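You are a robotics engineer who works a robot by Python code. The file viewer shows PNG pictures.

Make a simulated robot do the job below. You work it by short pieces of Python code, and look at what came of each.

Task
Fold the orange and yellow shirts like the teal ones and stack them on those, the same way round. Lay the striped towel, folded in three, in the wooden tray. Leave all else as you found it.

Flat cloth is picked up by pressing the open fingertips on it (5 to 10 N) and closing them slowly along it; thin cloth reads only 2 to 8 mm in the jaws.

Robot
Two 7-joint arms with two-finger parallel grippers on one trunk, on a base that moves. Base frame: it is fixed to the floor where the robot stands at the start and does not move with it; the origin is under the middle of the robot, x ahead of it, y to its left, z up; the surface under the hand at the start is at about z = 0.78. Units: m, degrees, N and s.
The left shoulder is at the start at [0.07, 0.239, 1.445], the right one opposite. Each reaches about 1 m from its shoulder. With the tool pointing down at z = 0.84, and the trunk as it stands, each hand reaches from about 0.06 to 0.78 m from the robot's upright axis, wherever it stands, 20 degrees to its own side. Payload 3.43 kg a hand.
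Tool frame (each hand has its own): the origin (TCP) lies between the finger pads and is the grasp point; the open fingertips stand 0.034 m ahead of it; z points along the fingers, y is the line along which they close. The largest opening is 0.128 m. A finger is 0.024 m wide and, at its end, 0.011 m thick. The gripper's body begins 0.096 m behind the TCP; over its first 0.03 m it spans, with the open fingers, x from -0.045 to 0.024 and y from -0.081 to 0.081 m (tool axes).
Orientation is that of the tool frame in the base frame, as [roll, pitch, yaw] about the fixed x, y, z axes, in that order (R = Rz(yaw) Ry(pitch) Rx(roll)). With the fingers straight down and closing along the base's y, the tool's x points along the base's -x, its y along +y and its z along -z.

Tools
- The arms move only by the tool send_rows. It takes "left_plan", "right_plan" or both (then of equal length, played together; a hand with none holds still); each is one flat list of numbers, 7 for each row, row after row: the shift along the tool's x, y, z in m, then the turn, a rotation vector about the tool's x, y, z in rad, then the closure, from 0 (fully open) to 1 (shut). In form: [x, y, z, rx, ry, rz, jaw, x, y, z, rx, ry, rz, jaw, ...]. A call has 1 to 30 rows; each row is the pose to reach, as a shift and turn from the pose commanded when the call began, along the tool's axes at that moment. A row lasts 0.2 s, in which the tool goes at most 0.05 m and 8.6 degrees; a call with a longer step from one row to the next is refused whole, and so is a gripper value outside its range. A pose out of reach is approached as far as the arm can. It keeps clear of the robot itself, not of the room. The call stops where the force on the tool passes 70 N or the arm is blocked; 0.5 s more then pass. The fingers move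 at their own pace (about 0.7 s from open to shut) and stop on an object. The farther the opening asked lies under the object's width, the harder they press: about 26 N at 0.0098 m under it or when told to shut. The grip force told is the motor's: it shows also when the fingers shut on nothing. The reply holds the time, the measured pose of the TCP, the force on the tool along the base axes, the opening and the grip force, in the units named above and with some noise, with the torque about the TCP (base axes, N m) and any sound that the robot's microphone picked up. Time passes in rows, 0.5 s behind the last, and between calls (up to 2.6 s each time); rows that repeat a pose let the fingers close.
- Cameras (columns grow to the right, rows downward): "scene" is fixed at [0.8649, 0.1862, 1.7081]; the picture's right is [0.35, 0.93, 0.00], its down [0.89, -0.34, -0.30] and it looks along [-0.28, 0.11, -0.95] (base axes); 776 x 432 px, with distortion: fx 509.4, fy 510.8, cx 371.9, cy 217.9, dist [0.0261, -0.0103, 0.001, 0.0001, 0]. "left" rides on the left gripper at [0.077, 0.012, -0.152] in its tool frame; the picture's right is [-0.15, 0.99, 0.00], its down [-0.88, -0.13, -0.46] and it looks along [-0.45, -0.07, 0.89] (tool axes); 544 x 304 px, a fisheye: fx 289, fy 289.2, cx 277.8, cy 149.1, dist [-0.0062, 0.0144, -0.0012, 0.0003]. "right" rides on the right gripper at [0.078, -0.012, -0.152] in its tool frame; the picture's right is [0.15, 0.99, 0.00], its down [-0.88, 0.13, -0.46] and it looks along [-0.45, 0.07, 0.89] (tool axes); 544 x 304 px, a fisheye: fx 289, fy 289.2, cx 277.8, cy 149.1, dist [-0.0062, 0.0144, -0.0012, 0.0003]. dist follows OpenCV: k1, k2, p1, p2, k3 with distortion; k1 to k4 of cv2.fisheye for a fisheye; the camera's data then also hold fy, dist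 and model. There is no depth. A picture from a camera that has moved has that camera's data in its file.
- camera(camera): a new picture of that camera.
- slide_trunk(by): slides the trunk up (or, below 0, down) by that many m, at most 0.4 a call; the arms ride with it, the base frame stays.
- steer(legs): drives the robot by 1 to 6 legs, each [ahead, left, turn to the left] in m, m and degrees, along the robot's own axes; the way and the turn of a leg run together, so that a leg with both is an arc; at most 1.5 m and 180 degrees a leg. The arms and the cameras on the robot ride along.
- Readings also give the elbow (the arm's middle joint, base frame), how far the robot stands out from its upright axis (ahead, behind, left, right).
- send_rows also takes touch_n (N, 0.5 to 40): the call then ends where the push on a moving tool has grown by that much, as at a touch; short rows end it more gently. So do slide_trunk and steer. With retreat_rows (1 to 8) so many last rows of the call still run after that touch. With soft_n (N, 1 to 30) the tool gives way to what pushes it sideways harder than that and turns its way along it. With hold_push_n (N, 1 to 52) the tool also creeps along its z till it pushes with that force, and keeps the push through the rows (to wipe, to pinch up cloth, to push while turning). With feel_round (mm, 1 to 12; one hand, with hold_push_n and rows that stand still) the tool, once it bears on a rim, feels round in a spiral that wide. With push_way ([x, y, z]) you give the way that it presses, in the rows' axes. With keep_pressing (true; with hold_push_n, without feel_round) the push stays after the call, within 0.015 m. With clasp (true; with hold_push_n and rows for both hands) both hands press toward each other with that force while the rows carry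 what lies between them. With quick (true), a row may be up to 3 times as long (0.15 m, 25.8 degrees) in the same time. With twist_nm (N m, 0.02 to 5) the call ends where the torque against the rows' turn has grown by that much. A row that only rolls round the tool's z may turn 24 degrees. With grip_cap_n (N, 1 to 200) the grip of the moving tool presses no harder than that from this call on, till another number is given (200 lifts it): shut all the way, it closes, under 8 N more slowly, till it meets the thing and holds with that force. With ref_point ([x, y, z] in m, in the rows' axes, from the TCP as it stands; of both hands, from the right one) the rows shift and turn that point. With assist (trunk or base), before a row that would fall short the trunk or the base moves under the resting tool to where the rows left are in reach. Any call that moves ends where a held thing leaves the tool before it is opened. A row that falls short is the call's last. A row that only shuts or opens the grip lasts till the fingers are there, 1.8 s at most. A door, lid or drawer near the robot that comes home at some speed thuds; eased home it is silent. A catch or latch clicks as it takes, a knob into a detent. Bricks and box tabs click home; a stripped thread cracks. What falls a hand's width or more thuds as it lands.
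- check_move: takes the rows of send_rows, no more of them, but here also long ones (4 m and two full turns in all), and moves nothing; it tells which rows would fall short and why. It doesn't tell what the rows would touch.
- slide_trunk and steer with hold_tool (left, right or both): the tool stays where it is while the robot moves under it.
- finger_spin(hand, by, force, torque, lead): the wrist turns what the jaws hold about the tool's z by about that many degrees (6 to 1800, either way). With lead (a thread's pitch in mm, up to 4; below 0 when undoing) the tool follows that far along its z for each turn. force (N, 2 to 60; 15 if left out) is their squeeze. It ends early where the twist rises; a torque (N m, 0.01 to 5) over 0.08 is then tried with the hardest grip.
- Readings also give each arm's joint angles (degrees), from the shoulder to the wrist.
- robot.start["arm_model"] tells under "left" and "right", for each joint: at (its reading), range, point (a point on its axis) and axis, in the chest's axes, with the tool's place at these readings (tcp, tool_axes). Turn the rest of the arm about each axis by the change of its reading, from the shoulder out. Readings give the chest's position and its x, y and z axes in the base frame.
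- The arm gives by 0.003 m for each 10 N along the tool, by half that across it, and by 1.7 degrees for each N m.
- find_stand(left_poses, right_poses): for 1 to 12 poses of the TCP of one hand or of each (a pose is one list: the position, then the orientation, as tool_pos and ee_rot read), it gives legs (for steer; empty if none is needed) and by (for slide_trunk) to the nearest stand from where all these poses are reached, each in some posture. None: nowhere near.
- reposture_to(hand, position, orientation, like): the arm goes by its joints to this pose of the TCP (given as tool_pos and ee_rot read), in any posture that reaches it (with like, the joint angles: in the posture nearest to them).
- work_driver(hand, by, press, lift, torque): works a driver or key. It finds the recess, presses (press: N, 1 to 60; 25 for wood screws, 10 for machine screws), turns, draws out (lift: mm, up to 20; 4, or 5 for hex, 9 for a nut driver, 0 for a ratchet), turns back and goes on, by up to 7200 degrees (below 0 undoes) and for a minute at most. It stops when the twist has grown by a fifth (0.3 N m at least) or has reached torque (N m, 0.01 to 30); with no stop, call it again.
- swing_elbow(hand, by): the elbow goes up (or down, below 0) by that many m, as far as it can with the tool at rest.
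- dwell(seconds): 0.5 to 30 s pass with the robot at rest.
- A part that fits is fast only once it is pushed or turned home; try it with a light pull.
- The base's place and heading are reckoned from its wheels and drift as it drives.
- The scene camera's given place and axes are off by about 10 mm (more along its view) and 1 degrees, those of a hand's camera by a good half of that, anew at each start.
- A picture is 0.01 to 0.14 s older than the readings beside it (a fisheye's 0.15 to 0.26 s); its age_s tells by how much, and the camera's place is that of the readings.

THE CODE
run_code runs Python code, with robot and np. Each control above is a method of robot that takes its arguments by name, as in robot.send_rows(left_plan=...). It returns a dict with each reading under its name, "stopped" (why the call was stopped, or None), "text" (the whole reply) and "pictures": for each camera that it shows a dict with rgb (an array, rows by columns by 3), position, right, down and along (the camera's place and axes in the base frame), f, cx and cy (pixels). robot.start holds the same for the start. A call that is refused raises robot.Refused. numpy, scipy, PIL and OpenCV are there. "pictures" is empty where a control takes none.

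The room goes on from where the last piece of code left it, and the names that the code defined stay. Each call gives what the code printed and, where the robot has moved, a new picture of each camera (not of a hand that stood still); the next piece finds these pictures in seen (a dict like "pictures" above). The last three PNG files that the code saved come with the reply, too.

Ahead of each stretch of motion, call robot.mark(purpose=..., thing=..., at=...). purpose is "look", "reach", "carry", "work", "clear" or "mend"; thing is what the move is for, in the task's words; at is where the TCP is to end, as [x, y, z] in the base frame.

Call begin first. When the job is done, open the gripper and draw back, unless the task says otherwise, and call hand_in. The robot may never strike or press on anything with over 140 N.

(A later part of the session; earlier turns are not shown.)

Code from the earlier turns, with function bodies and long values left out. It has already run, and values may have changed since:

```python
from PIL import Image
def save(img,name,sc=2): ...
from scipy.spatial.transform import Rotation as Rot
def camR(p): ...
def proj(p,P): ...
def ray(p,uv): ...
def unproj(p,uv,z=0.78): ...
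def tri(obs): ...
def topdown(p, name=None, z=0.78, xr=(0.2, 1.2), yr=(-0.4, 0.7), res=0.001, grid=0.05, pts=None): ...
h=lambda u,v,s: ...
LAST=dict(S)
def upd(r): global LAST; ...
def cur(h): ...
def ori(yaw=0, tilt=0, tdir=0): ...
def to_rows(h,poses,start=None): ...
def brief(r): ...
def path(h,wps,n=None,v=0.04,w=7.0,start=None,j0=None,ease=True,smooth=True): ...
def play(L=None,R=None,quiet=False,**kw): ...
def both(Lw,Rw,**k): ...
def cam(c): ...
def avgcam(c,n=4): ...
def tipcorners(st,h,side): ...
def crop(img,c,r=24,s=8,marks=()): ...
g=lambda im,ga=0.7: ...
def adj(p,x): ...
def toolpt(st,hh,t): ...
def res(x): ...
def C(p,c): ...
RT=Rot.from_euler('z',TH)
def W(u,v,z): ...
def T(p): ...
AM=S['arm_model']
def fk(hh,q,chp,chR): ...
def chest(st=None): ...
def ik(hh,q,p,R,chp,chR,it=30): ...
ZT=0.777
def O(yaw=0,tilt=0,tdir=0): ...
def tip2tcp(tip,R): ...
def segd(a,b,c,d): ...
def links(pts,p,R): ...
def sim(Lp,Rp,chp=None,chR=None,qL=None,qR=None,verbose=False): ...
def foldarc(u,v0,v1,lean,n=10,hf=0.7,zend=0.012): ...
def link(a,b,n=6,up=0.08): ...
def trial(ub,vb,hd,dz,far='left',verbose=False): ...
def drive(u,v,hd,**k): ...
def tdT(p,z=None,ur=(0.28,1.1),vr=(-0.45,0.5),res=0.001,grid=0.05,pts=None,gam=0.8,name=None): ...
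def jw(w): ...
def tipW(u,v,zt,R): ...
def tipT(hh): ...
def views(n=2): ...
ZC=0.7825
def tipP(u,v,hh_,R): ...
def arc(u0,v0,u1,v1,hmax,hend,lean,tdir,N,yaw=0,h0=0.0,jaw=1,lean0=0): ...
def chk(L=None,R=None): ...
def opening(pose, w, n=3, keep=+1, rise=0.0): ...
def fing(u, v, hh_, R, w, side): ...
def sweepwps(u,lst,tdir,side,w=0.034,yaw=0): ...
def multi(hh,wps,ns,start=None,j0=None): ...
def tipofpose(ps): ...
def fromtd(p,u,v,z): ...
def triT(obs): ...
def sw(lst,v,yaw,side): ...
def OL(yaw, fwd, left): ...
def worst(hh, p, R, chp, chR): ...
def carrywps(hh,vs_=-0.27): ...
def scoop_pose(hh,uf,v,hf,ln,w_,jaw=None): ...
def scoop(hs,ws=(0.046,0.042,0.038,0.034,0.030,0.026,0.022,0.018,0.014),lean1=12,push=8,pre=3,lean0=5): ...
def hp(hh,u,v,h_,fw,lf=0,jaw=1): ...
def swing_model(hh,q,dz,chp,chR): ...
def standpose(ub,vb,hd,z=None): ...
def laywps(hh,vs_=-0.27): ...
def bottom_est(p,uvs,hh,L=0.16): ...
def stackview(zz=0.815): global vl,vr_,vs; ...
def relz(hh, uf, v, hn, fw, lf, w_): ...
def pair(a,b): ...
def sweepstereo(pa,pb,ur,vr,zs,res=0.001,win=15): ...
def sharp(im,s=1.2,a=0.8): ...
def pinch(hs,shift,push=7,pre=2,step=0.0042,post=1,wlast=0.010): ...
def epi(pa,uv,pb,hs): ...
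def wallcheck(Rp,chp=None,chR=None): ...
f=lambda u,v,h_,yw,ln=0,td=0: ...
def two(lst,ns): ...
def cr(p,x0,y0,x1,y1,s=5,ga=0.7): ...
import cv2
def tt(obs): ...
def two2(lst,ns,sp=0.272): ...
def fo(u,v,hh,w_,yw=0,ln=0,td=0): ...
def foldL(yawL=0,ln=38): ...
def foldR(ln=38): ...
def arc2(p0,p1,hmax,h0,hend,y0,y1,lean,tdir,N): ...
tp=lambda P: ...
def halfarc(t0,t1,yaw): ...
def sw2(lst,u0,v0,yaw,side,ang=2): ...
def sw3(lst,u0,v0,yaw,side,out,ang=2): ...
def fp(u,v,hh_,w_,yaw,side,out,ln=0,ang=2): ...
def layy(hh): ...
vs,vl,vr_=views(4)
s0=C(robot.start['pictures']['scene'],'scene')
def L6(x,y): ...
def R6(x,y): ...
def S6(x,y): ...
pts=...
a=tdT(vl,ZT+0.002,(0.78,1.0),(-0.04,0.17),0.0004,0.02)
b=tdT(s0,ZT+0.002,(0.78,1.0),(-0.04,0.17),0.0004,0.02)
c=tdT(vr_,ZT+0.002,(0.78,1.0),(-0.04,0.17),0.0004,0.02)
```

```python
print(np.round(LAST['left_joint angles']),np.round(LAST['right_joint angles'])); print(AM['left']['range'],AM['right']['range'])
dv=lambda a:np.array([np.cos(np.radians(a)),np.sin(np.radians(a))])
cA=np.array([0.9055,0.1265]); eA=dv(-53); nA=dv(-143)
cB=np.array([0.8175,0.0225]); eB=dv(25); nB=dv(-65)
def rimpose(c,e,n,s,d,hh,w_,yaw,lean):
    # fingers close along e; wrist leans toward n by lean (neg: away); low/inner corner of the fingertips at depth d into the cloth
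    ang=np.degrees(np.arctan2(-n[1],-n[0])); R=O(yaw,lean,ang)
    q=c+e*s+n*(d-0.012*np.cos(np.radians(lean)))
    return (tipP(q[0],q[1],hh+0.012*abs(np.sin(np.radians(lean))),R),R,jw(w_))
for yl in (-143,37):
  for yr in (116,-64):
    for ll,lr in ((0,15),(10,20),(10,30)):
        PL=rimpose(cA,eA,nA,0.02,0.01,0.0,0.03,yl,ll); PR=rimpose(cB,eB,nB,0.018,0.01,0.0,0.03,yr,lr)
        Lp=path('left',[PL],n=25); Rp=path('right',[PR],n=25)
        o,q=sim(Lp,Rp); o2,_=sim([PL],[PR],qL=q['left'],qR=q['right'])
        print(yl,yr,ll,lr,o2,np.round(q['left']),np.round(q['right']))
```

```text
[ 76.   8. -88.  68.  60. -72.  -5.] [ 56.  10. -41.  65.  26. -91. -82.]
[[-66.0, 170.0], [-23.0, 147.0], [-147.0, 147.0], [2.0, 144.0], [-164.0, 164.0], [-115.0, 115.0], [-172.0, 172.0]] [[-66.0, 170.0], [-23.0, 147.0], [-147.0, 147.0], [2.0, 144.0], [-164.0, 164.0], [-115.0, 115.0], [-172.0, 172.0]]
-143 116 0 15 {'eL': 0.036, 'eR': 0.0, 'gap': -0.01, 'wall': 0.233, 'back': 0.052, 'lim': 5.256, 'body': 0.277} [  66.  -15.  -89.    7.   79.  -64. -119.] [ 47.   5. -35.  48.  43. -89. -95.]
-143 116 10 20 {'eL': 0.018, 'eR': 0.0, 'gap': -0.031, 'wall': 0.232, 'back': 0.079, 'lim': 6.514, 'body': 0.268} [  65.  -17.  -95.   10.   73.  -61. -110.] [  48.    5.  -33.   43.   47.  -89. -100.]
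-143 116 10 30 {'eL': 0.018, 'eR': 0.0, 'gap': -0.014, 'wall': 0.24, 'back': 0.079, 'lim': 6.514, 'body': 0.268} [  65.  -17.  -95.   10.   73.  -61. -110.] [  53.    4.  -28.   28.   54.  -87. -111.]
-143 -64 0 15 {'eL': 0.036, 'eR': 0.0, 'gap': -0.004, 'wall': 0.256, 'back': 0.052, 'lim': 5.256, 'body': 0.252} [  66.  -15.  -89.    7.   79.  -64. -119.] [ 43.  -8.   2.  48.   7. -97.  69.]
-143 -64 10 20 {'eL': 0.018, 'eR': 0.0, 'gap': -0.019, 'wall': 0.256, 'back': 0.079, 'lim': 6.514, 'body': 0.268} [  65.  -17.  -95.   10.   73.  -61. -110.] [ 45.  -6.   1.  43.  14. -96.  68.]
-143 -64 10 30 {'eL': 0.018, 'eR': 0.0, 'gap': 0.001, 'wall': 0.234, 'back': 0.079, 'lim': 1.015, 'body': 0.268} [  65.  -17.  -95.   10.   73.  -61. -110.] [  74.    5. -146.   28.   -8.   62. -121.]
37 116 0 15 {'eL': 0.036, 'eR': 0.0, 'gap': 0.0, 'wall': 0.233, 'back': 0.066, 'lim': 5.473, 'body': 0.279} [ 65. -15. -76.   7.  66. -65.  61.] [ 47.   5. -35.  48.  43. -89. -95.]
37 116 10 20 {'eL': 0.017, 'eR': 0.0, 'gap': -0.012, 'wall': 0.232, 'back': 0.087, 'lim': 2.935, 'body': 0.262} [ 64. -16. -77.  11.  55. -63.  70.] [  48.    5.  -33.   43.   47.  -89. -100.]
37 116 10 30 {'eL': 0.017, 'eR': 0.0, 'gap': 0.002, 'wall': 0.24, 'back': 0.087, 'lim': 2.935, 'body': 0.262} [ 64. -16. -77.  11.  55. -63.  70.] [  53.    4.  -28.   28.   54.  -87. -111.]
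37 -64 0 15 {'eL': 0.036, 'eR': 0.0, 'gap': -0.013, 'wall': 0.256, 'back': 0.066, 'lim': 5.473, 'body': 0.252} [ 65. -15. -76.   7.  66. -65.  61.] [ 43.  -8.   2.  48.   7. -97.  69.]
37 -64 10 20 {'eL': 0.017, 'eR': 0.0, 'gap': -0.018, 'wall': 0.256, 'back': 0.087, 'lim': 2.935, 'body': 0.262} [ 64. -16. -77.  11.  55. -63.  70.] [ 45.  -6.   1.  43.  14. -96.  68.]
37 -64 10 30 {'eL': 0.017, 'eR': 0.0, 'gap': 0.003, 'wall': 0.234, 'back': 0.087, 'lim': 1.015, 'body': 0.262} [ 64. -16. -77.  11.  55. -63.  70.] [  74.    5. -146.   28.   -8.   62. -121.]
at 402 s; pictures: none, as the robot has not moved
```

```python
chp,chR=chest(); print(chp, LAST['stands out'])
low=chp-[0,0,0.09]
def fl(u,v,hh,yw,fw,out=0):
    R=OL(yw,fw,out); return (tipP(u,v,hh,R),R,1)
for yl,yr in ((-143,116),(37,116),(37,-64)):
    qL,qR=LAST['left_joint angles'],LAST['right_joint angles']
    sl=(cur('left')[0]-[0,0,0.09],cur('left')[1]); sr=(cur('right')[0]-[0,0,0.09],cur('right')[1])
    PL=rimpose(cA,eA,nA,0.018,0.01,0.0,0.03,yl,10); PR=rimpose(cB,eB,nB,0.018,0.01,0.0,0.03,yr,12)
    WL=rimpose(cA+[-0.0,0.07],eA,nA,0.018,0.01,0.06,0.03,yl,10)
    UR=fl(0.865,-0.06,0.055,yr+30,8,-15)
    y0l,y0r=yl-37,yr+64
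    seq=[('toB',WL,PR,low),('toA',PL,UR,low),('spread',fl(0.86,0.22,0.16,y0l,20),fl(0.86,0.01,0.16,y0r,20),low),('hang',fl(0.84,0.228,0.40,y0l,40),fl(0.84,0.012,0.40,y0r,40),low),
         ('hang2',fl(0.84,0.228,0.53,y0l,40),fl(0.84,0.012,0.53,y0r,40),low+[0,0,0.13]),
         ('mid',fl(0.60,0.228,0.30,y0l,35),fl(0.60,0.012,0.30,y0r,35),low+[0,0,0.13]),
         ('laid',fl(0.40,0.228,0.02,y0l,20),fl(0.40,0.012,0.02,y0r,20),low+[0,0,0.13]),
         ('f1',fl(0.54,0.228,0.11,y0l,0),fl(0.54,0.012,0.11,y0r,0),low+[0,0,0.13]),
         ('f2',fl(0.67,0.228,0.01,y0l,-25),fl(0.67,0.012,0.01,y0r,-25),low+[0,0,0.13]),
         ('far',fl(0.81,0.228,0.0,y0l,0),fl(0.81,0.012,0.0,y0r,0),low+[0,0,0.13]),
         ('f3',fl(0.54,0.228,0.01,y0l,30),fl(0.54,0.012,0.01,y0r,30),low+[0,0,0.13])]
    print(yl,yr)
    for nm,a,b,cp in seq:
        Lp=path('left',[a],n=20,start=sl); Rp=path('right',[b],n=20,start=sr)
        o,q=sim(Lp,Rp,cp,chR,qL,qR); qL,qR=q['left'],q['right']; sl=a[:2]; sr=b[:2]
        print('  ',nm,o,np.round(qL),np.round(qR))
```

```text
[0.1194 0.154  1.3587] [0.87, 0.3, 0.34, 0.38]
-143 116
   toB {'eL': 0.0, 'eR': 0.0, 'gap': 0.028, 'wall': 0.209, 'back': 0.07, 'lim': 13.81, 'body': 0.324} [ 79.   6. -96.  52.  76. -77. -93.] [  49.    8.  -35.   63.   43. -101.  -87.]
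   toA {'eL': 0.0, 'eR': 0.0, 'gap': 0.026, 'wall': 0.115, 'back': 0.081, 'lim': 13.873, 'body': 0.317} [  74.   -8.  -97.   30.   75.  -72. -100.] [  47.   22.  -34.   77.   50.  -95. -117.]
   spread {'eL': 0.0, 'eR': 0.0, 'gap': 0.03, 'wall': 0.115, 'back': 0.082, 'lim': 11.688, 'body': 0.325} [  89.   25. -100.   93.   69.  -73. -107.] [  58.   19.  -51.   94.   42. -103. -129.]
   hang {'eL': 0.0, 'eR': 0.0, 'gap': 0.036, 'wall': 0.1, 'back': 0.167, 'lim': 4.389, 'body': 0.371} [107.  31. -93. 112.  66. -84. -97.] [  79.   25.  -55.  112.   49. -111. -115.]
   hang2 {'eL': 0.0, 'eR': 0.0, 'gap': 0.042, 'wall': 0.102, 'back': 0.204, 'lim': 3.875, 'body': 0.359} [107.  31. -93. 112.  66. -84. -97.] [  79.   24.  -55.  112.   48. -111. -116.]
   mid {'eL': 0.036, 'eR': 0.039, 'gap': 0.042, 'wall': 0.061, 'back': 0.21, 'lim': 1.0, 'body': 0.166} [  88.   24. -111.  143.   43. -100.  -55.] [  70.   29.  -91.  143.   38. -113.  -72.]
   laid {'eL': 0.039, 'eR': 0.042, 'gap': 0.042, 'wall': 0.062, 'back': 0.38, 'lim': 1.0, 'body': 0.024} [  55.   15. -138.  132.   13.  -96.  -41.] [  34.   31. -112.  133.    2.  -99.  -71.]
   f1 {'eL': 0.0, 'eR': 0.0, 'gap': 0.042, 'wall': 0.044, 'back': 0.382, 'lim': 9.5, 'body': 0.028} [  86.   22. -130.  124.   60.  -59.  -68.] [ 55.  34. -91. 124.  55. -90. -89.]
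   f2 {'eL': 0.0, 'eR': 0.0, 'gap': 0.042, 'wall': 0.046, 'back': 0.213, 'lim': 16.533, 'body': 0.236} [  72.   12. -122.   62.  112.  -67. -136.] [  57.   17.  -87.   63.   83.  -87. -134.]
   far {'eL': 0.0, 'eR': 0.0, 'gap': 0.042, 'wall': 0.163, 'back': 0.145, 'lim': 21.894, 'body': 0.364} [  74.    9. -125.   57.   97.  -50. -130.] [  59.   15.  -89.   58.   67.  -69. -133.]
   f3 {'eL': 0.0, 'eR': 0.0, 'gap': 0.042, 'wall': 0.053, 'back': 0.155, 'lim': 10.417, 'body': 0.108} [  63.   17. -137.  121.   11.  -85.  -46.] [  39.   32. -104.  122.    1.  -88.  -78.]
37 116
   toB {'eL': 0.0, 'eR': 0.0, 'gap': -0.002, 'wall': 0.209, 'back': 0.07, 'lim': 13.81, 'body': 0.324} [ 70.   5. -74.  52.  56. -87.  82.] [  49.    8.  -35.   63.   43. -101.  -87.]
   toA {'eL': 0.0, 'eR': 0.0, 'gap': 0.039, 'wall': 0.115, 'back': 0.088, 'lim': 13.873, 'body': 0.31} [ 68.  -9. -75.  30.  54. -78.  77.] [  47.   22.  -34.   77.   50.  -95. -117.]
   spread {'eL': 0.0, 'eR': 0.0, 'gap': 0.036, 'wall': 0.115, 'back': 0.091, 'lim': 11.688, 'body': 0.316} [ 74.  25. -76.  93.  57. -89.  65.] [  58.   19.  -51.   94.   42. -103. -129.]
   hang {'eL': 0.0, 'eR': 0.0, 'gap': 0.038, 'wall': 0.1, 'back': 0.167, 'lim': 4.389, 'body': 0.371} [  90.   29.  -70.  112.   57. -101.   74.] [  79.   25.  -55.  112.   49. -111. -115.]
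   hang2 {'eL': 0.0, 'eR': 0.0, 'gap': 0.044, 'wall': 0.102, 'back': 0.204, 'lim': 3.875, 'body': 0.359} [  89.   29.  -69.  112.   57. -101.   74.] [  79.   24.  -55.  112.   48. -111. -116.]
   mid {'eL': 0.034, 'eR': 0.039, 'gap': 0.044, 'wall': 0.061, 'back': 0.21, 'lim': 1.0, 'body': 0.151} [  75.   27.  -97.  143.   40. -110.  114.] [  70.   29.  -91.  143.   38. -113.  -72.]
   laid {'eL': 0.037, 'eR': 0.042, 'gap': 0.044, 'wall': 0.062, 'back': 0.406, 'lim': 1.0, 'body': 0.013} [  43.   25. -123.  132.    7.  -99.  121.] [  34.   31. -112.  133.    2.  -99.  -71.]
   f1 {'eL': 0.0, 'eR': 0.0, 'gap': 0.044, 'wall': 0.044, 'back': 0.415, 'lim': 10.36, 'body': 0.016} [  66.   31. -104.  124.   57.  -80.   98.] [ 55.  34. -91. 124.  55. -90. -89.]
   f2 {'eL': 0.0, 'eR': 0.0, 'gap': 0.044, 'wall': 0.046, 'back': 0.213, 'lim': 21.07, 'body': 0.189} [ 62.  16. -99.  62.  92. -80.  47.] [  57.   17.  -87.   63.   83.  -87. -134.]
   far {'eL': 0.0, 'eR': 0.0, 'gap': 0.044, 'wall': 0.163, 'back': 0.145, 'lim': 28.814, 'body': 0.364} [  65.   14. -101.   57.   77.  -63.   49.] [  59.   15.  -89.   58.   67.  -69. -133.]
   f3 {'eL': 0.0, 'eR': 0.0, 'gap': 0.044, 'wall': 0.053, 'back': 0.155, 'lim': 22.471, 'body': 0.106} [  49.   28. -117.  121.    5.  -88.  114.] [  39.   32. -104.  122.    1.  -88.  -78.]
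37 -64
   toB {'eL': 0.0, 'eR': 0.0, 'gap': -0.044, 'wall': 0.215, 'back': 0.068, 'lim': 4.354, 'body': 0.242} [ 70.   5. -74.  52.  56. -87.  82.] [  44.  -11.    3.   63.    1. -111.   70.]
   toA {'eL': 0.0, 'eR': 0.0, 'gap': 0.01, 'wall': 0.25, 'back': 0.088, 'lim': 3.838, 'body': 0.242} [ 68.  -9. -75.  30.  54. -78.  77.] [  41.   -1.    3.   77.   13. -110.   38.]
   spread {'eL': 0.0, 'eR': 0.0, 'gap': 0.035, 'wall': 0.214, 'back': 0.091, 'lim': 1.465, 'body': 0.269} [ 74.  25. -76.  93.  57. -89.  65.] [  48.    8.  -30.   94.   21. -114.   33.]
   hang {'eL': 0.0, 'eR': 0.0, 'gap': 0.036, 'wall': 0.115, 'back': 0.18, 'lim': 1.0, 'body': 0.325} [  90.   29.  -70.  112.   57. -101.   74.] [  76.   22.  -51.  112.   45. -114.   61.]
   hang2 {'eL': 0.0, 'eR': 0.0, 'gap': 0.042, 'wall': 0.115, 'back': 0.204, 'lim': 1.0, 'body': 0.347} [  89.   29.  -69.  112.   57. -101.   74.] [  76.   22.  -51.  112.   45. -114.   61.]
   mid {'eL': 0.034, 'eR': 0.038, 'gap': 0.042, 'wall': 0.064, 'back': 0.21, 'lim': 1.0, 'body': 0.151} [  75.   27.  -97.  143.   40. -110.  114.] [  68.   29.  -89.  143.   37. -114.  106.]
   laid {'eL': 0.037, 'eR': 0.042, 'gap': 0.042, 'wall': 0.046, 'back': 0.406, 'lim': 1.0, 'body': 0.013} [  43.   25. -123.  132.    7.  -99.  121.] [ 21.  34. -96. 133.  -2. -99.  95.]
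   f1 {'eL': 0.0, 'eR': 0.0, 'gap': 0.042, 'wall': 0.045, 'back': 0.44, 'lim': 10.36, 'body': 0.016} [  66.   31. -104.  124.   57.  -80.   98.] [  42.   32.  -74.  124.   49. -101.   82.]
   f2 {'eL': 0.0, 'eR': 0.0, 'gap': 0.042, 'wall': 0.055, 'back': 0.226, 'lim': 14.37, 'body': 0.189} [ 62.  16. -99.  62.  92. -80.  47.] [ 49.  15. -71.  63.  69. -96.  44.]
   far {'eL': 0.0, 'eR': 0.0, 'gap': 0.042, 'wall': 0.172, 'back': 0.2, 'lim': 19.77, 'body': 0.338} [  65.   14. -101.   57.   77.  -63.   49.] [ 52.  14. -72.  58.  55. -77.  42.]
   f3 {'eL': 0.0, 'eR': 0.0, 'gap': 0.042, 'wall': 0.047, 'back': 0.209, 'lim': 22.468, 'body': 0.106} [  49.   28. -117.  121.    5.  -88.  114.] [ 25.  33. -87. 122.  -3. -88.  88.]
at 402 s; pictures: none, as the robot has not moved
```

```python
PRa=rimpose(cB,eB,nB,0.018,0.011,0.045,0.030,115,12)
robot.mark(purpose='reach',thing='striped towel',at=list(map(float,PRa[0])))
r=upd(robot.slide_trunk(by=-0.085)); brief(r)
WL=rimpose(cA+[-0.005,0.085],eA,nA,0.018,0.01,0.075,0.032,-143,10)
Lp,Rp=both([WL],[(PRa[0]+RT.apply([0.04,-0.02,0.035]),PRa[1],jw(0.04)),PRa])
print(len(Lp),sim(Lp,Rp)[0],wallcheck(Rp).min()); chk(Lp,Rp)
```

```text
t=404.0 stop=None
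 L p=[0.8691, 0.2836, 0.9053] rot=[162.1, 10.2, 121.4] F=[-0.7, 0.7, 0.2] w=0.0696 g=0.0 q=[75.8, 8.1, -88.2, 67.6, 60.0, -71.9, -4.6] el=[0.537, 0.51, 1.17]
 R p=[0.9377, 0.1711, 0.905] rot=[-162.1, -10.0, -58.6] F=[0.9, -0.1, 1.2] w=0.0703 g=0.1 q=[56.0, 9.5, -40.4, 65.3, 26.3, -90.6, -81.6] el=[0.596, -0.046, 1.057]
13 {'eL': 0.0, 'eR': 0.0, 'gap': 0.035, 'wall': 0.211, 'back': 0.069, 'lim': 9.262, 'body': 0.334} -0.236
every row is in reach
at 404 s; pictures: scene, right, left
```

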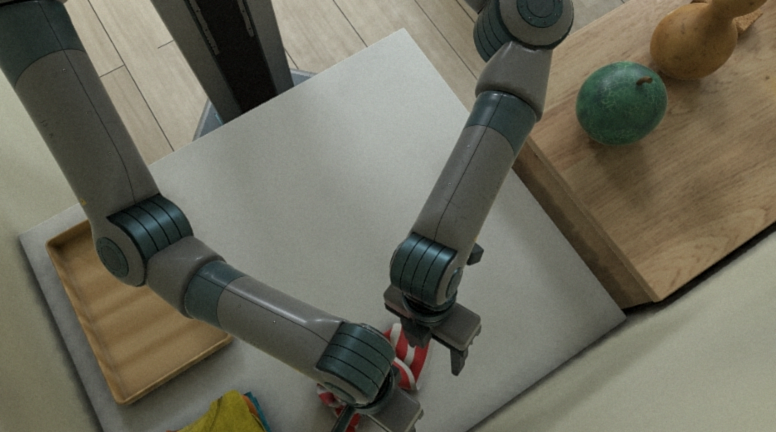

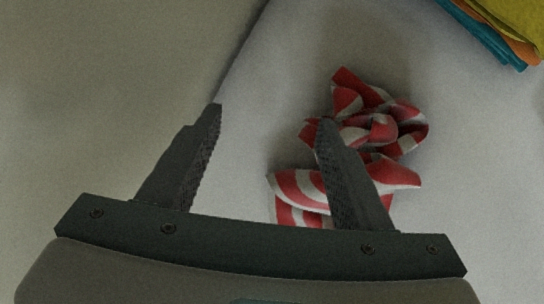

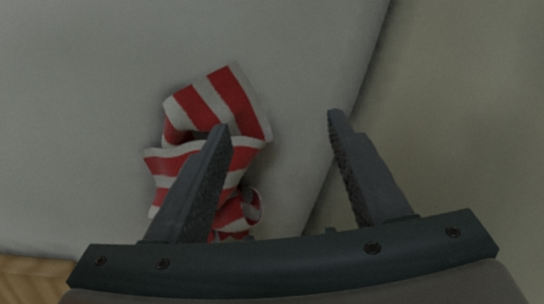

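```python
r=play(Lp,Rp)
print(tipT('left'),tipT('right'))
vs,vl,vr_=views(3)
def fingerbox(P,w_=None):
    p,R,j=P; w_=(1-j)*0.128 if w_ is None else w_
    out=[]
    for sd in(1,-1):
        out.append([p+R.apply([xx,sd*(w_/2+yy),0.034]) for xx,yy in((-0.012,0),(0.012,0),(0.012,0.011),(-0.012,0.011))])
    return out
def overlay(pic,polys,box,s=6,ga=0.7,col=(0,255,0)):
    x0,y0,x1,y1=box; im=cr(pic,x0,y0,x1,y1,s,ga)
    for pl in polys:
        uv=proj(pic,np.array(pl)); q=((uv-[x0,y0]+0.5)*s).astype(np.int32)
        cv2.polylines(im,[q],True,col,1,cv2.LINE_AA)
    return im
PRg=rimpose(cB,eB,nB,0.018,0.011,-0.002,0.030,115,12)
PLg=rimpose(cA,eA,nA,0.020,0.010,-0.002,0.032,-143,10)
p,R=cur('right')
im=overlay(vr_,fingerbox(PRg)+fingerbox((p,R,0),LAST['right_gripper_width']),(190,40,370,220)); Image.fromarray(im).save('r.png')
Image.fromarray(overlay(vl,fingerbox(PRg)+fingerbox(PLg),(130,20,370,240),5)).save('l.png')
```

```text
t=407.1 stop=None
 L p=[0.853, 0.3688, 0.8922] rot=[179.8, -9.9, 48.3] F=[-0.2, 0.4, 0.2] w=0.0333 g=0.0 q=[80.0, 9.0, -95.5, 57.6, 75.1, -78.0, -91.2] el=[0.541, 0.518, 1.197]
 R p=[0.8155, 0.1877, 0.862] rot=[-180.0, 12.1, -53.6] F=[-0.6, -0.7, 0.3] w=0.0314 g=0.0 q=[49.9, 8.6, -33.2, 68.0, 44.1, -106.6, -83.7] el=[0.573, -0.047, 1.02]
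[0.91346913 0.19793178 0.08170649] [0.83344706 0.03072131 0.05175537]
at 407 s; pictures: scene, right, left, r.png, l.png
```

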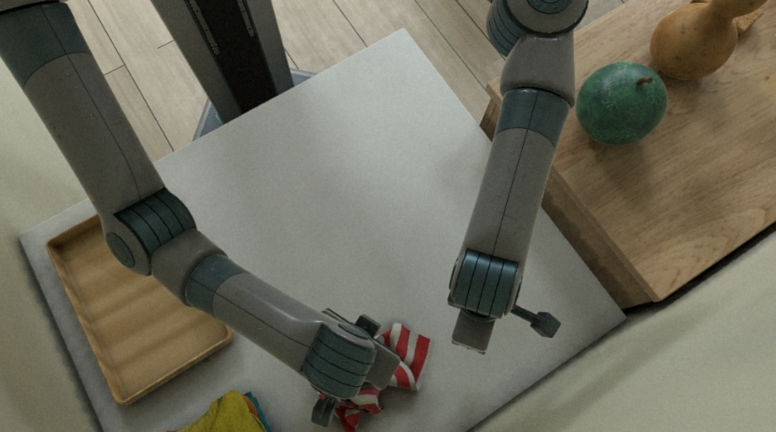

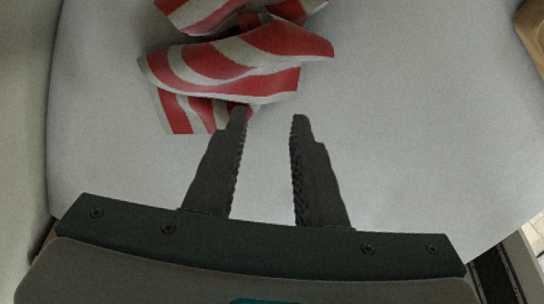

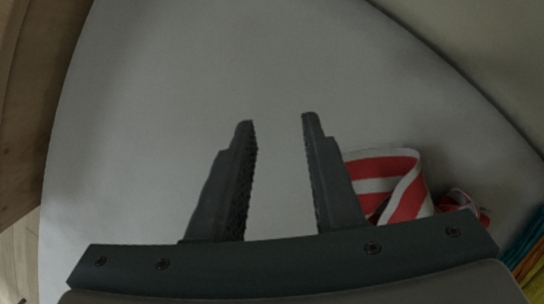

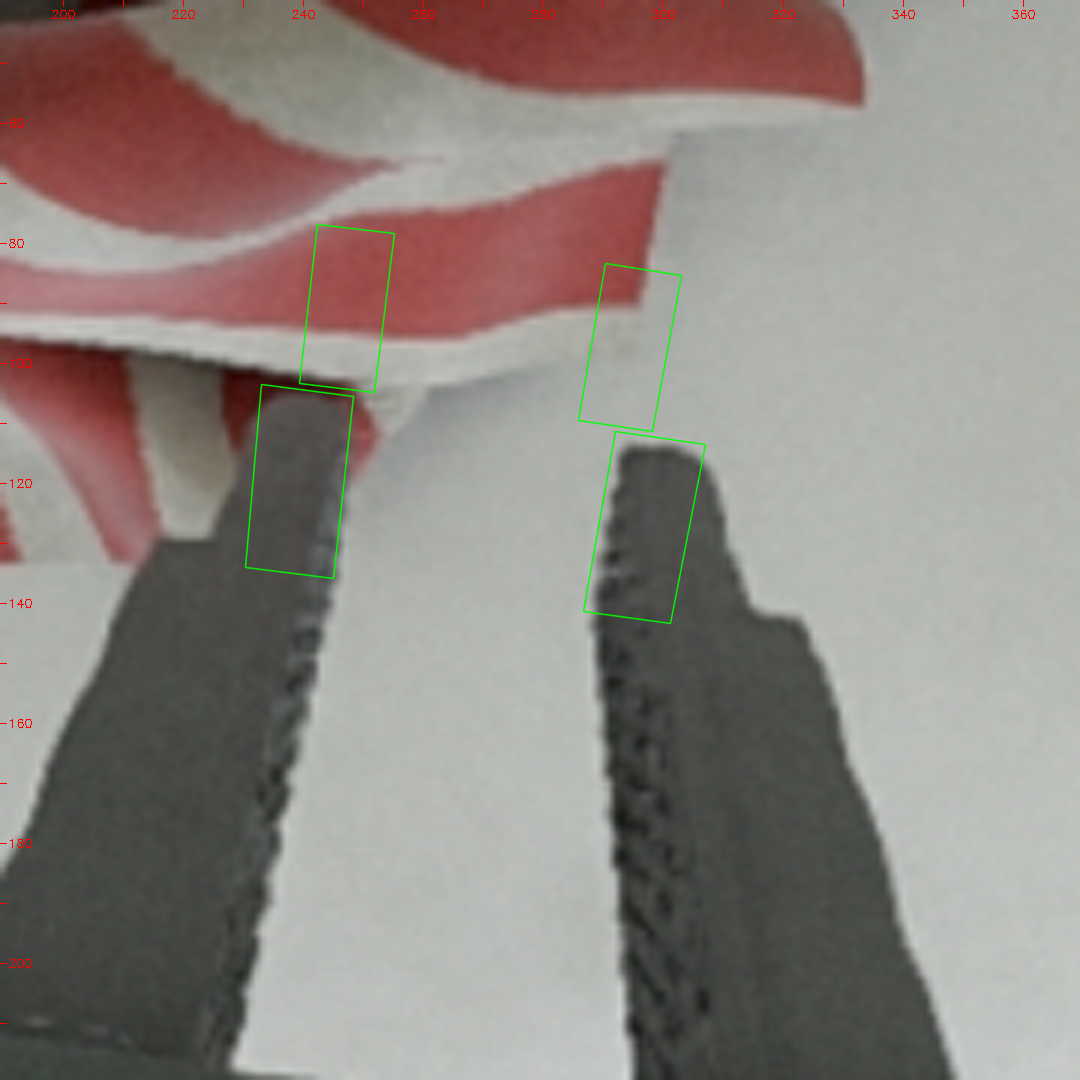

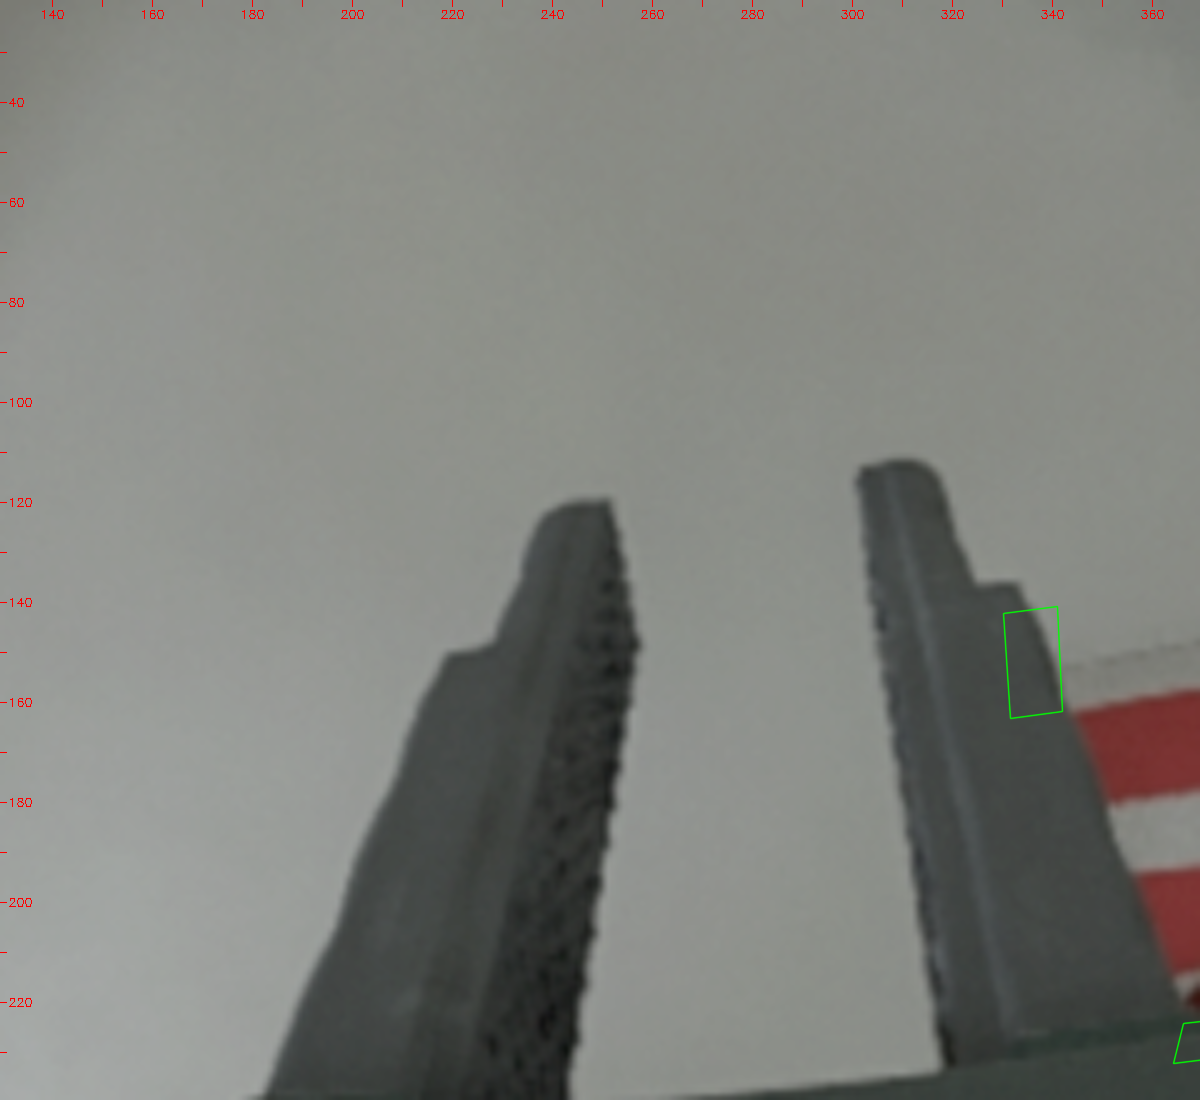

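```python
p,R,j=rimpose(cB,eB,nB,0.0175,0.009,-0.0005,0.030,115,12)
tip=p+R.apply([0,0,0.034]); n3=RT.apply([nB[0],nB[1],0])
R2=Rot.from_rotvec(n3*np.radians(3))*R
print('fingers point',RT.inv().apply(R2.apply([0,0,1])).round(3))
PRg=(tip-R2.apply([0,0,0.034]),R2,j)
print([ (T(np.mean(b,0))-[0,0,ZC]).round(4) for b in fingerbox(PRg)])
robot.mark(purpose='reach',thing='striped towel',at=list(map(float,PRg[0])))
Rp=multi('right',[(PRg[0]+[0,0,0.012],R2,j),PRg],[2,2])
r=play(None,Rp)
print(tipT('right')-[0,0,ZC-ZT])
vr_=C(avgcam('right',2),'right'); Image.fromarray(cr(vr_,190,40,370,220,5)).save('r.png')
```

```text
fingers point [-0.041  0.21  -0.977]
[array([0.8136, 0.0237, 0.0009]), array([0.8508, 0.041 , 0.0031])]
t=408.5 stop=None
 L p=[0.8527, 0.369, 0.8919] rot=[179.8, -9.9, 48.3] F=[0.2, 0.2, 0.4] w=0.0333 g=0.1 q=[80.0, 9.0, -95.6, 57.6, 75.1, -78.0, -91.2] el=[0.541, 0.518, 1.197]
 R p=[0.8126, 0.1882, 0.8183] rot=[-176.8, 11.9, -53.0] F=[-1.5, -0.5, 2.2] w=0.0274 g=0.4 q=[46.1, 9.3, -33.9, 68.1, 42.5, -100.0, -85.5] el=[0.556, -0.055, 0.998]
[0.8323991  0.03245645 0.00258257]
at 409 s; pictures: scene, right, r.png
```

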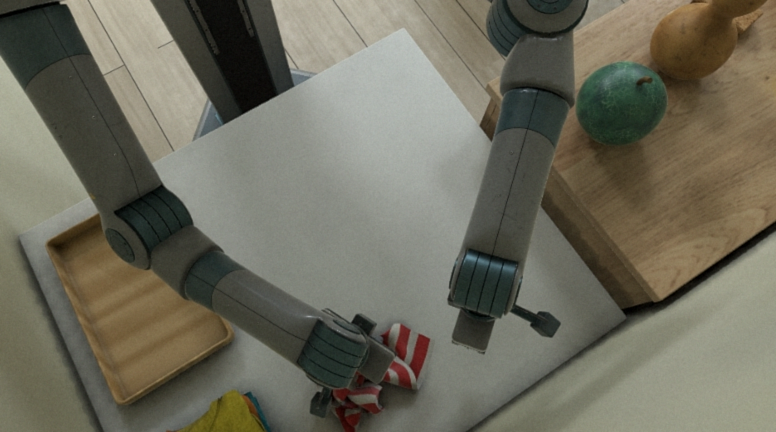

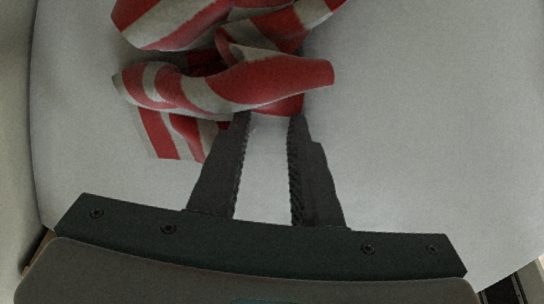

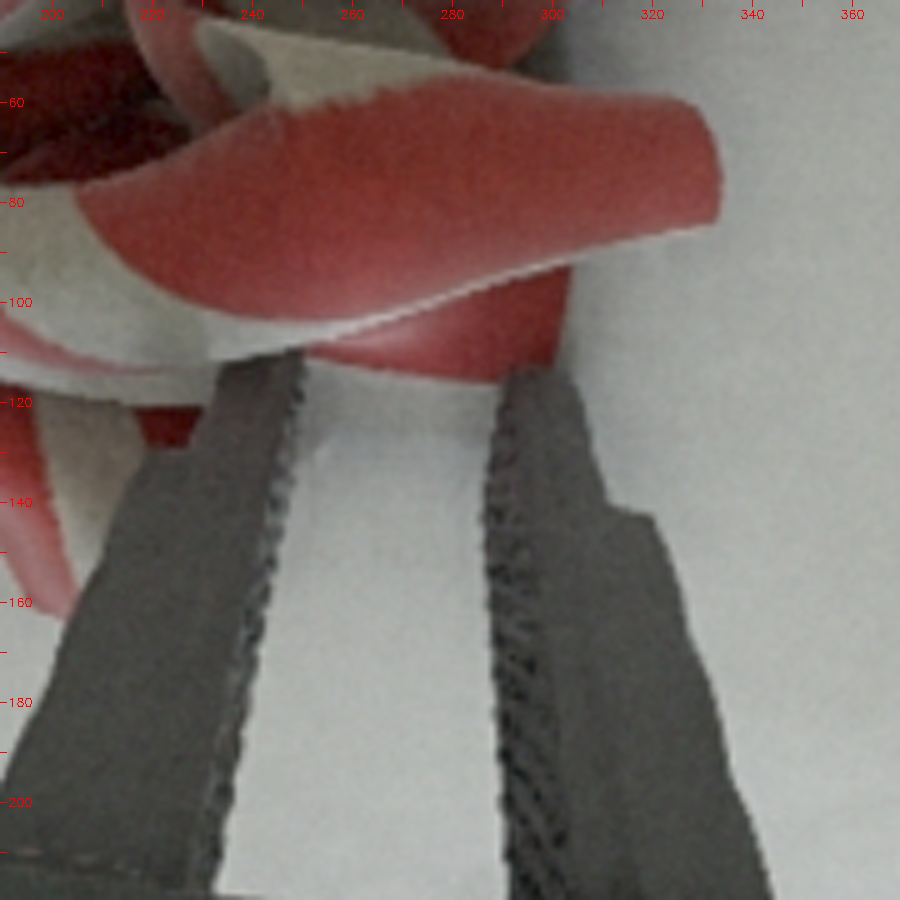

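```python
robot.mark(purpose='work',thing='striped towel',at=list(map(float,cur('right')[0])))
r=pinch(['right'],{'right':[-0.012*eB[0],-0.012*eB[1],0]},push=7,step=0.004)
vr_=C(avgcam('right',2),'right'); Image.fromarray(cr(vr_,190,40,370,220,5)).save('r.png')
```

```text
t=410.6 stop=None
 L p=[0.8526, 0.3691, 0.892] rot=[179.8, -9.9, 48.3] F=[0.2, 0.3, 0.0] w=0.0333 g=0.0 q=[80.0, 9.0, -95.6, 57.5, 75.1, -77.9, -91.2] el=[0.541, 0.518, 1.197]
 R p=[0.8034, 0.1832, 0.8171] rot=[-176.8, 11.5, -53.3] F=[1.0, -0.4, 6.2] w=0.0010 g=0.0 q=[44.7, 10.2, -33.9, 71.1, 42.3, -100.8, -84.2] el=[0.55, -0.063, 0.991]
right tip [0.8225 0.0292 0.0013]
at 411 s; pictures: scene, right, r.png
```

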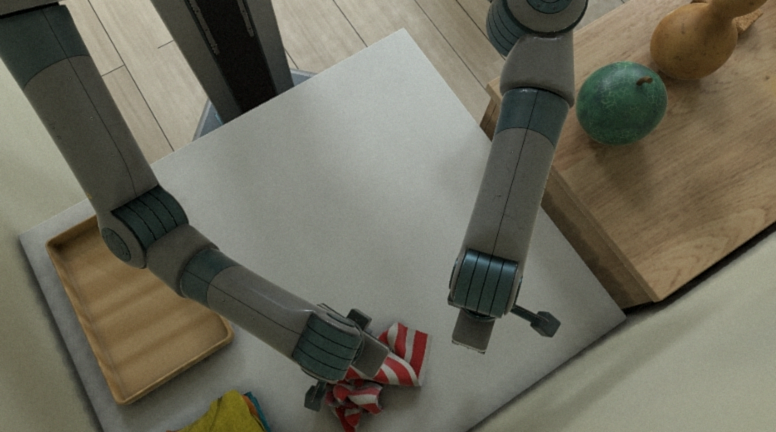

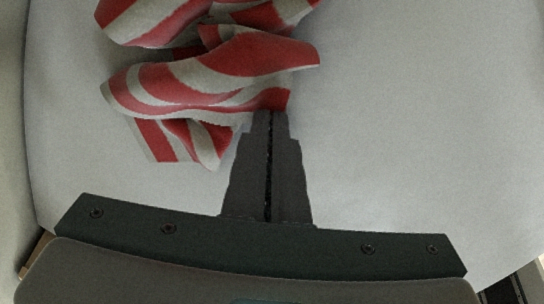

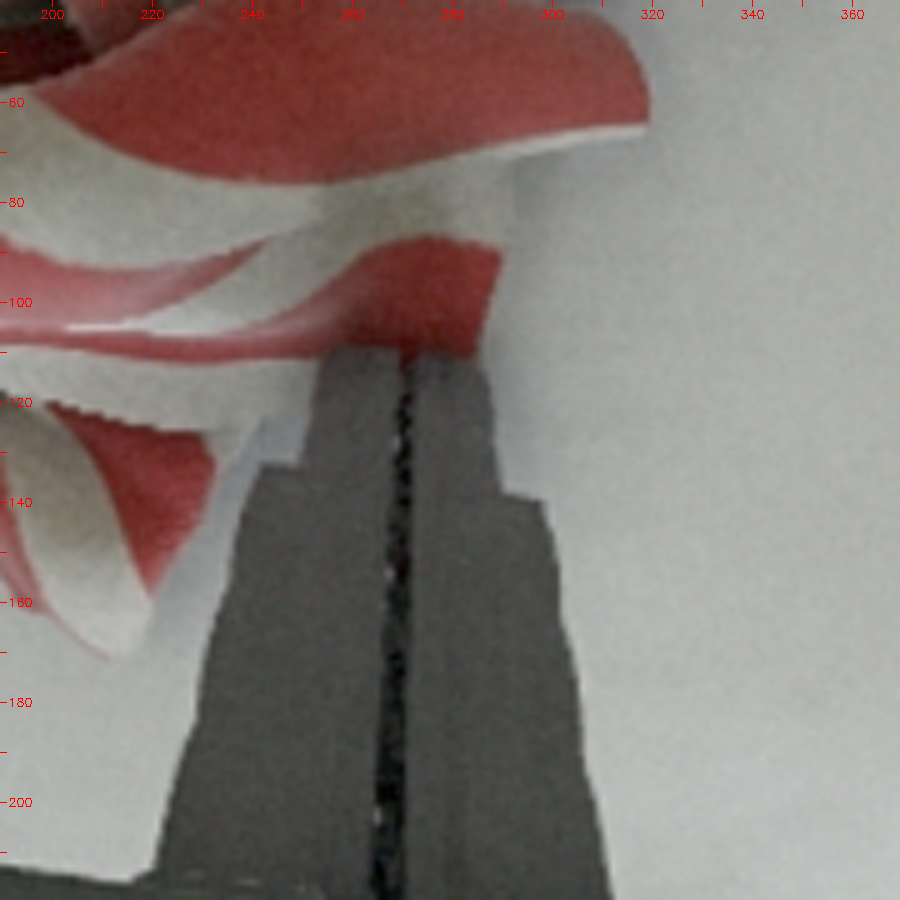

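```python
print(r['text'])
q_=robot.camera(camera='right'); print(q_['text'])
vr_=C(avgcam('right',6),'right'); Image.fromarray(cr(vr_,220,70,320,170,9,0.6)).save('r.png')
```

```text
clock: 410.6
left_tool_pos: [0.8526, 0.3691, 0.892]
left_ee_rot: [179.8, -9.9, 48.3]
left_ft_force: [0.2, 0.3, 0.0]
left_moment: [-0.06, 0.04, 0.01]
left_gripper_width: 0.0333
left_grip_force: 0.0
left_joint angles: [80.0, 9.0, -95.6, 57.5, 75.1, -77.9, -91.2]
left_elbow: [0.541, 0.518, 1.197]
right_tool_pos: [0.8034, 0.1832, 0.8171]
right_ee_rot: [-176.8, 11.5, -53.3]
right_ft_force: [1.0, -0.4, 6.2]
right_moment: [0.17, -0.09, -0.01]
right_gripper_width: 0.001
right_grip_force: 0.0
right_joint angles: [44.7, 10.2, -33.9, 71.1, 42.3, -100.8, -84.2]
right_elbow: [0.55, -0.063, 0.991]
right joints allow a turn about the tool's z of: [200.0, -100.0]
trunk travel left (down, up): [-0.754, 0.186]
robot x, y, heading: [0.1163, 0.154, 11.2]
stands out: [0.83, 0.3, 0.35, 0.38]
chest position: [0.1176, 0.1553, 1.2737]
chest axes: [[0.9813, 0.1922, -0.0046], [-0.1922, 0.9814, 0.0001], [0.0046, 0.0008, 1.0]]
stops so far: 1
taken
at 411 s; pictures: r.png
```

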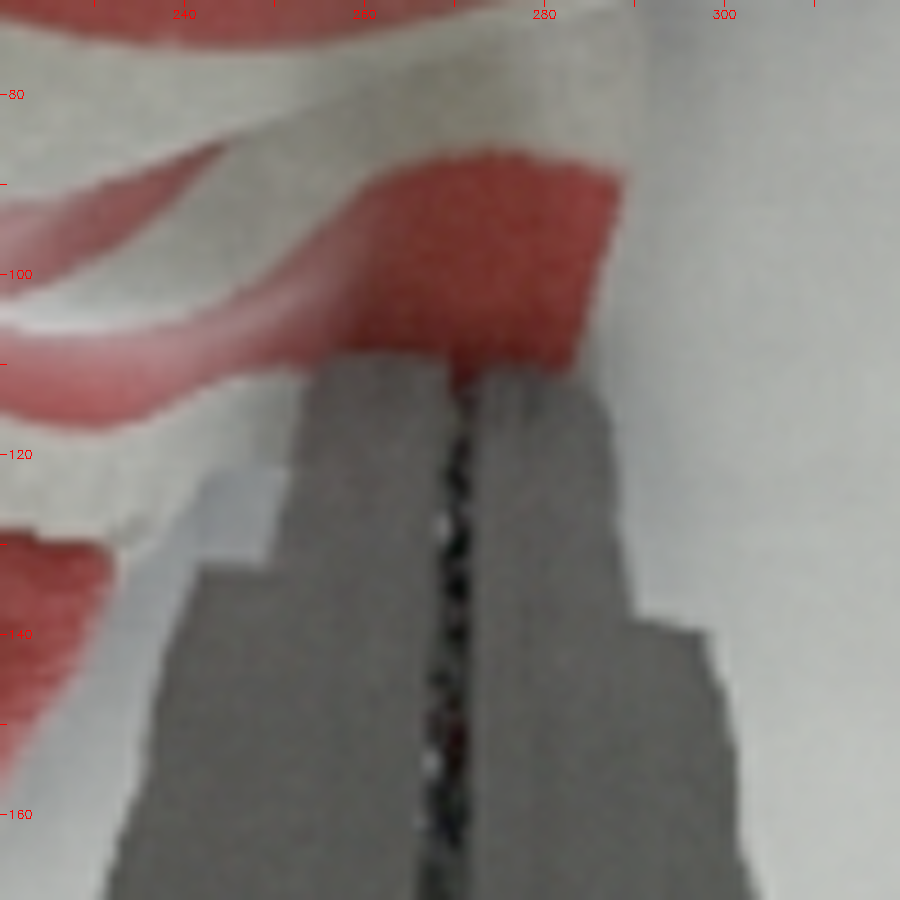

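```python
p0,R0=cur('right'); t0=tipT('right')-[0,0,ZC-ZT]
e3=RT.apply([eB[0],eB[1],0])
robot.mark(purpose='mend',thing='striped towel',at=list(map(float,p0-0.018*e3)))
Rl=O(115,5,115)
sd=np.sign(Rl.apply([0,1,0])@(-e3))   # side of the outer finger
o=t0[:2]-0.018*eB
rows=[(p0-0.009*e3,R0,1),(p0-0.018*e3,R0,1)]
rows+=[(fing(o[0],o[1],t0[2],R0,0.015,sd),R0,jw(0.015)),(fing(o[0],o[1],t0[2],R0,0.031,sd),R0,jw(0.031))]
rows+=[(fing(o[0],o[1],-0.0002,Rl,0.031,sd),Rl,jw(0.031))]
r=play(None,rows)
print(tipT('right')-[0,0,ZC-ZT],sd)
vr_=C(avgcam('right',2),'right'); Image.fromarray(cr(vr_,190,40,370,220,5)).save('r.png')
```

```text
t=412.3 stop=None
 L p=[0.8522, 0.3688, 0.8922] rot=[179.8, -9.9, 48.3] F=[0.5, 0.6, 0.3] w=0.0333 g=0.0 q=[80.0, 8.9, -95.6, 57.4, 75.1, -77.9, -91.3] el=[0.541, 0.517, 1.196]
 R p=[0.7998, 0.1839, 0.8165] rot=[-179.9, 5.6, -53.8] F=[-2.3, -2.0, 9.3] w=0.0310 g=0.1 q=[46.2, 9.0, -37.7, 70.6, 38.5, -103.3, -81.4] el=[0.555, -0.051, 0.997]
[8.18987007e-01 2.66516972e-02 1.62319938e-04] 1.0
at 412 s; pictures: scene, right, r.png
```

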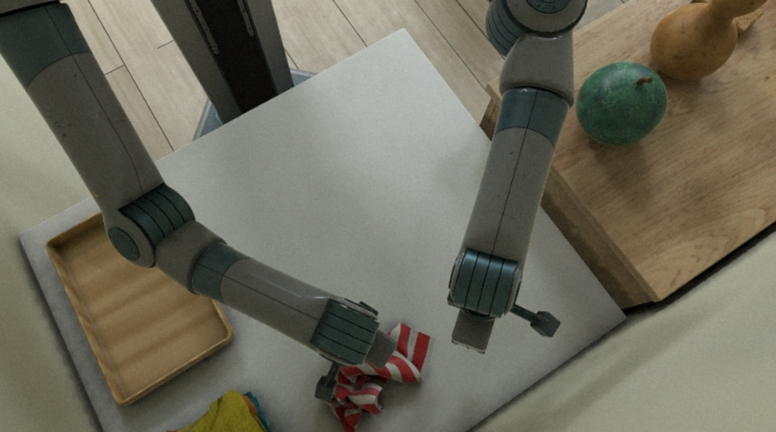

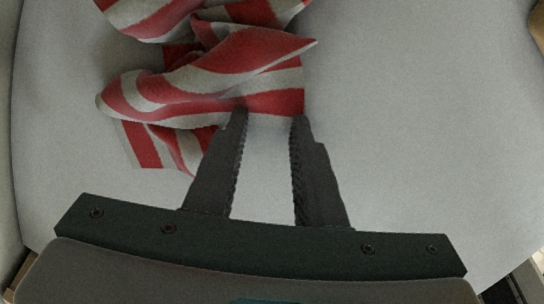

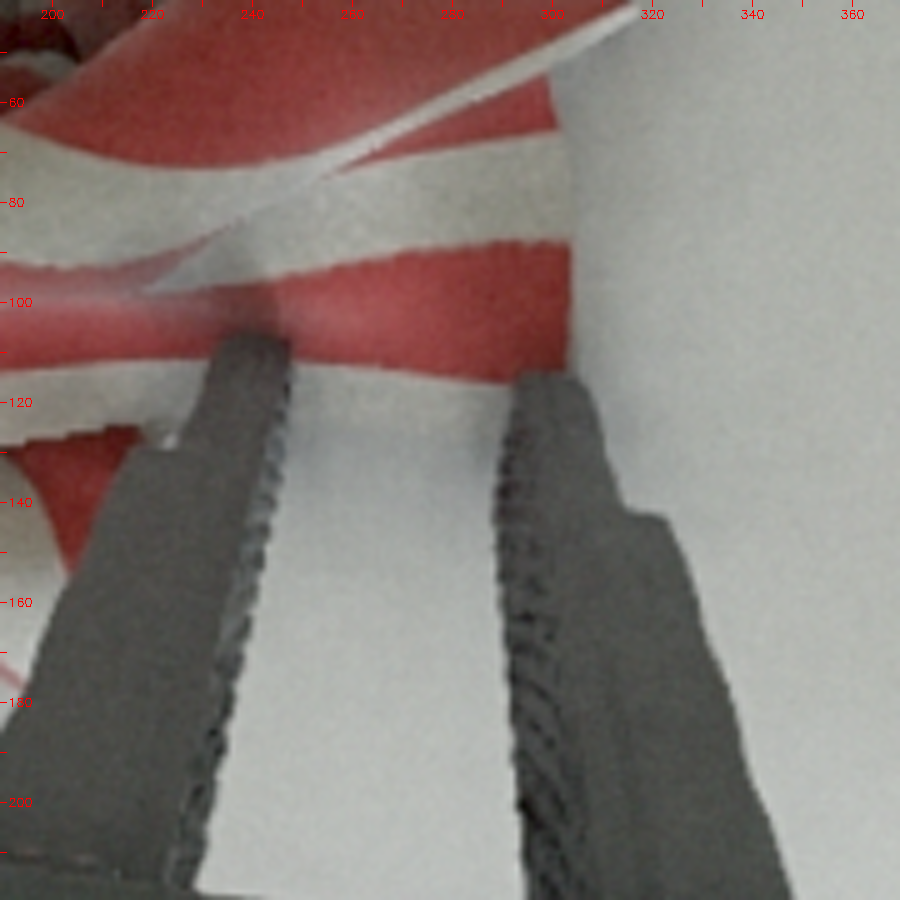

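```python
robot.mark(purpose='mend',thing='striped towel',at=list(map(float,cur('right')[0])))
r=pinch(['right'],{'right':[0.013*eB[0],0.013*eB[1],0]},push=8,step=0.004,pre=1)
vr_=C(avgcam('right',2),'right'); Image.fromarray(cr(vr_,190,40,370,220,5)).save('r.png')
```

```text
t=414.4 stop=None
 L p=[0.8525, 0.3691, 0.8921] rot=[179.8, -9.9, 48.3] F=[-0.1, 0.4, -0.5] w=0.0333 g=0.1 q=[80.0, 8.9, -95.6, 57.3, 75.1, -77.9, -91.3] el=[0.541, 0.517, 1.196]
 R p=[0.8102, 0.1922, 0.8163] rot=[179.7, 5.3, -53.7] F=[-2.6, -2.0, 7.9] w=0.0007 g=1.4 q=[47.9, 7.6, -38.3, 66.6, 38.2, -102.2, -82.5] el=[0.562, -0.039, 1.007]
right tip [ 8.307e-01  3.250e-02 -1.000e-04]
at 414 s; pictures: scene, right, r.png
```

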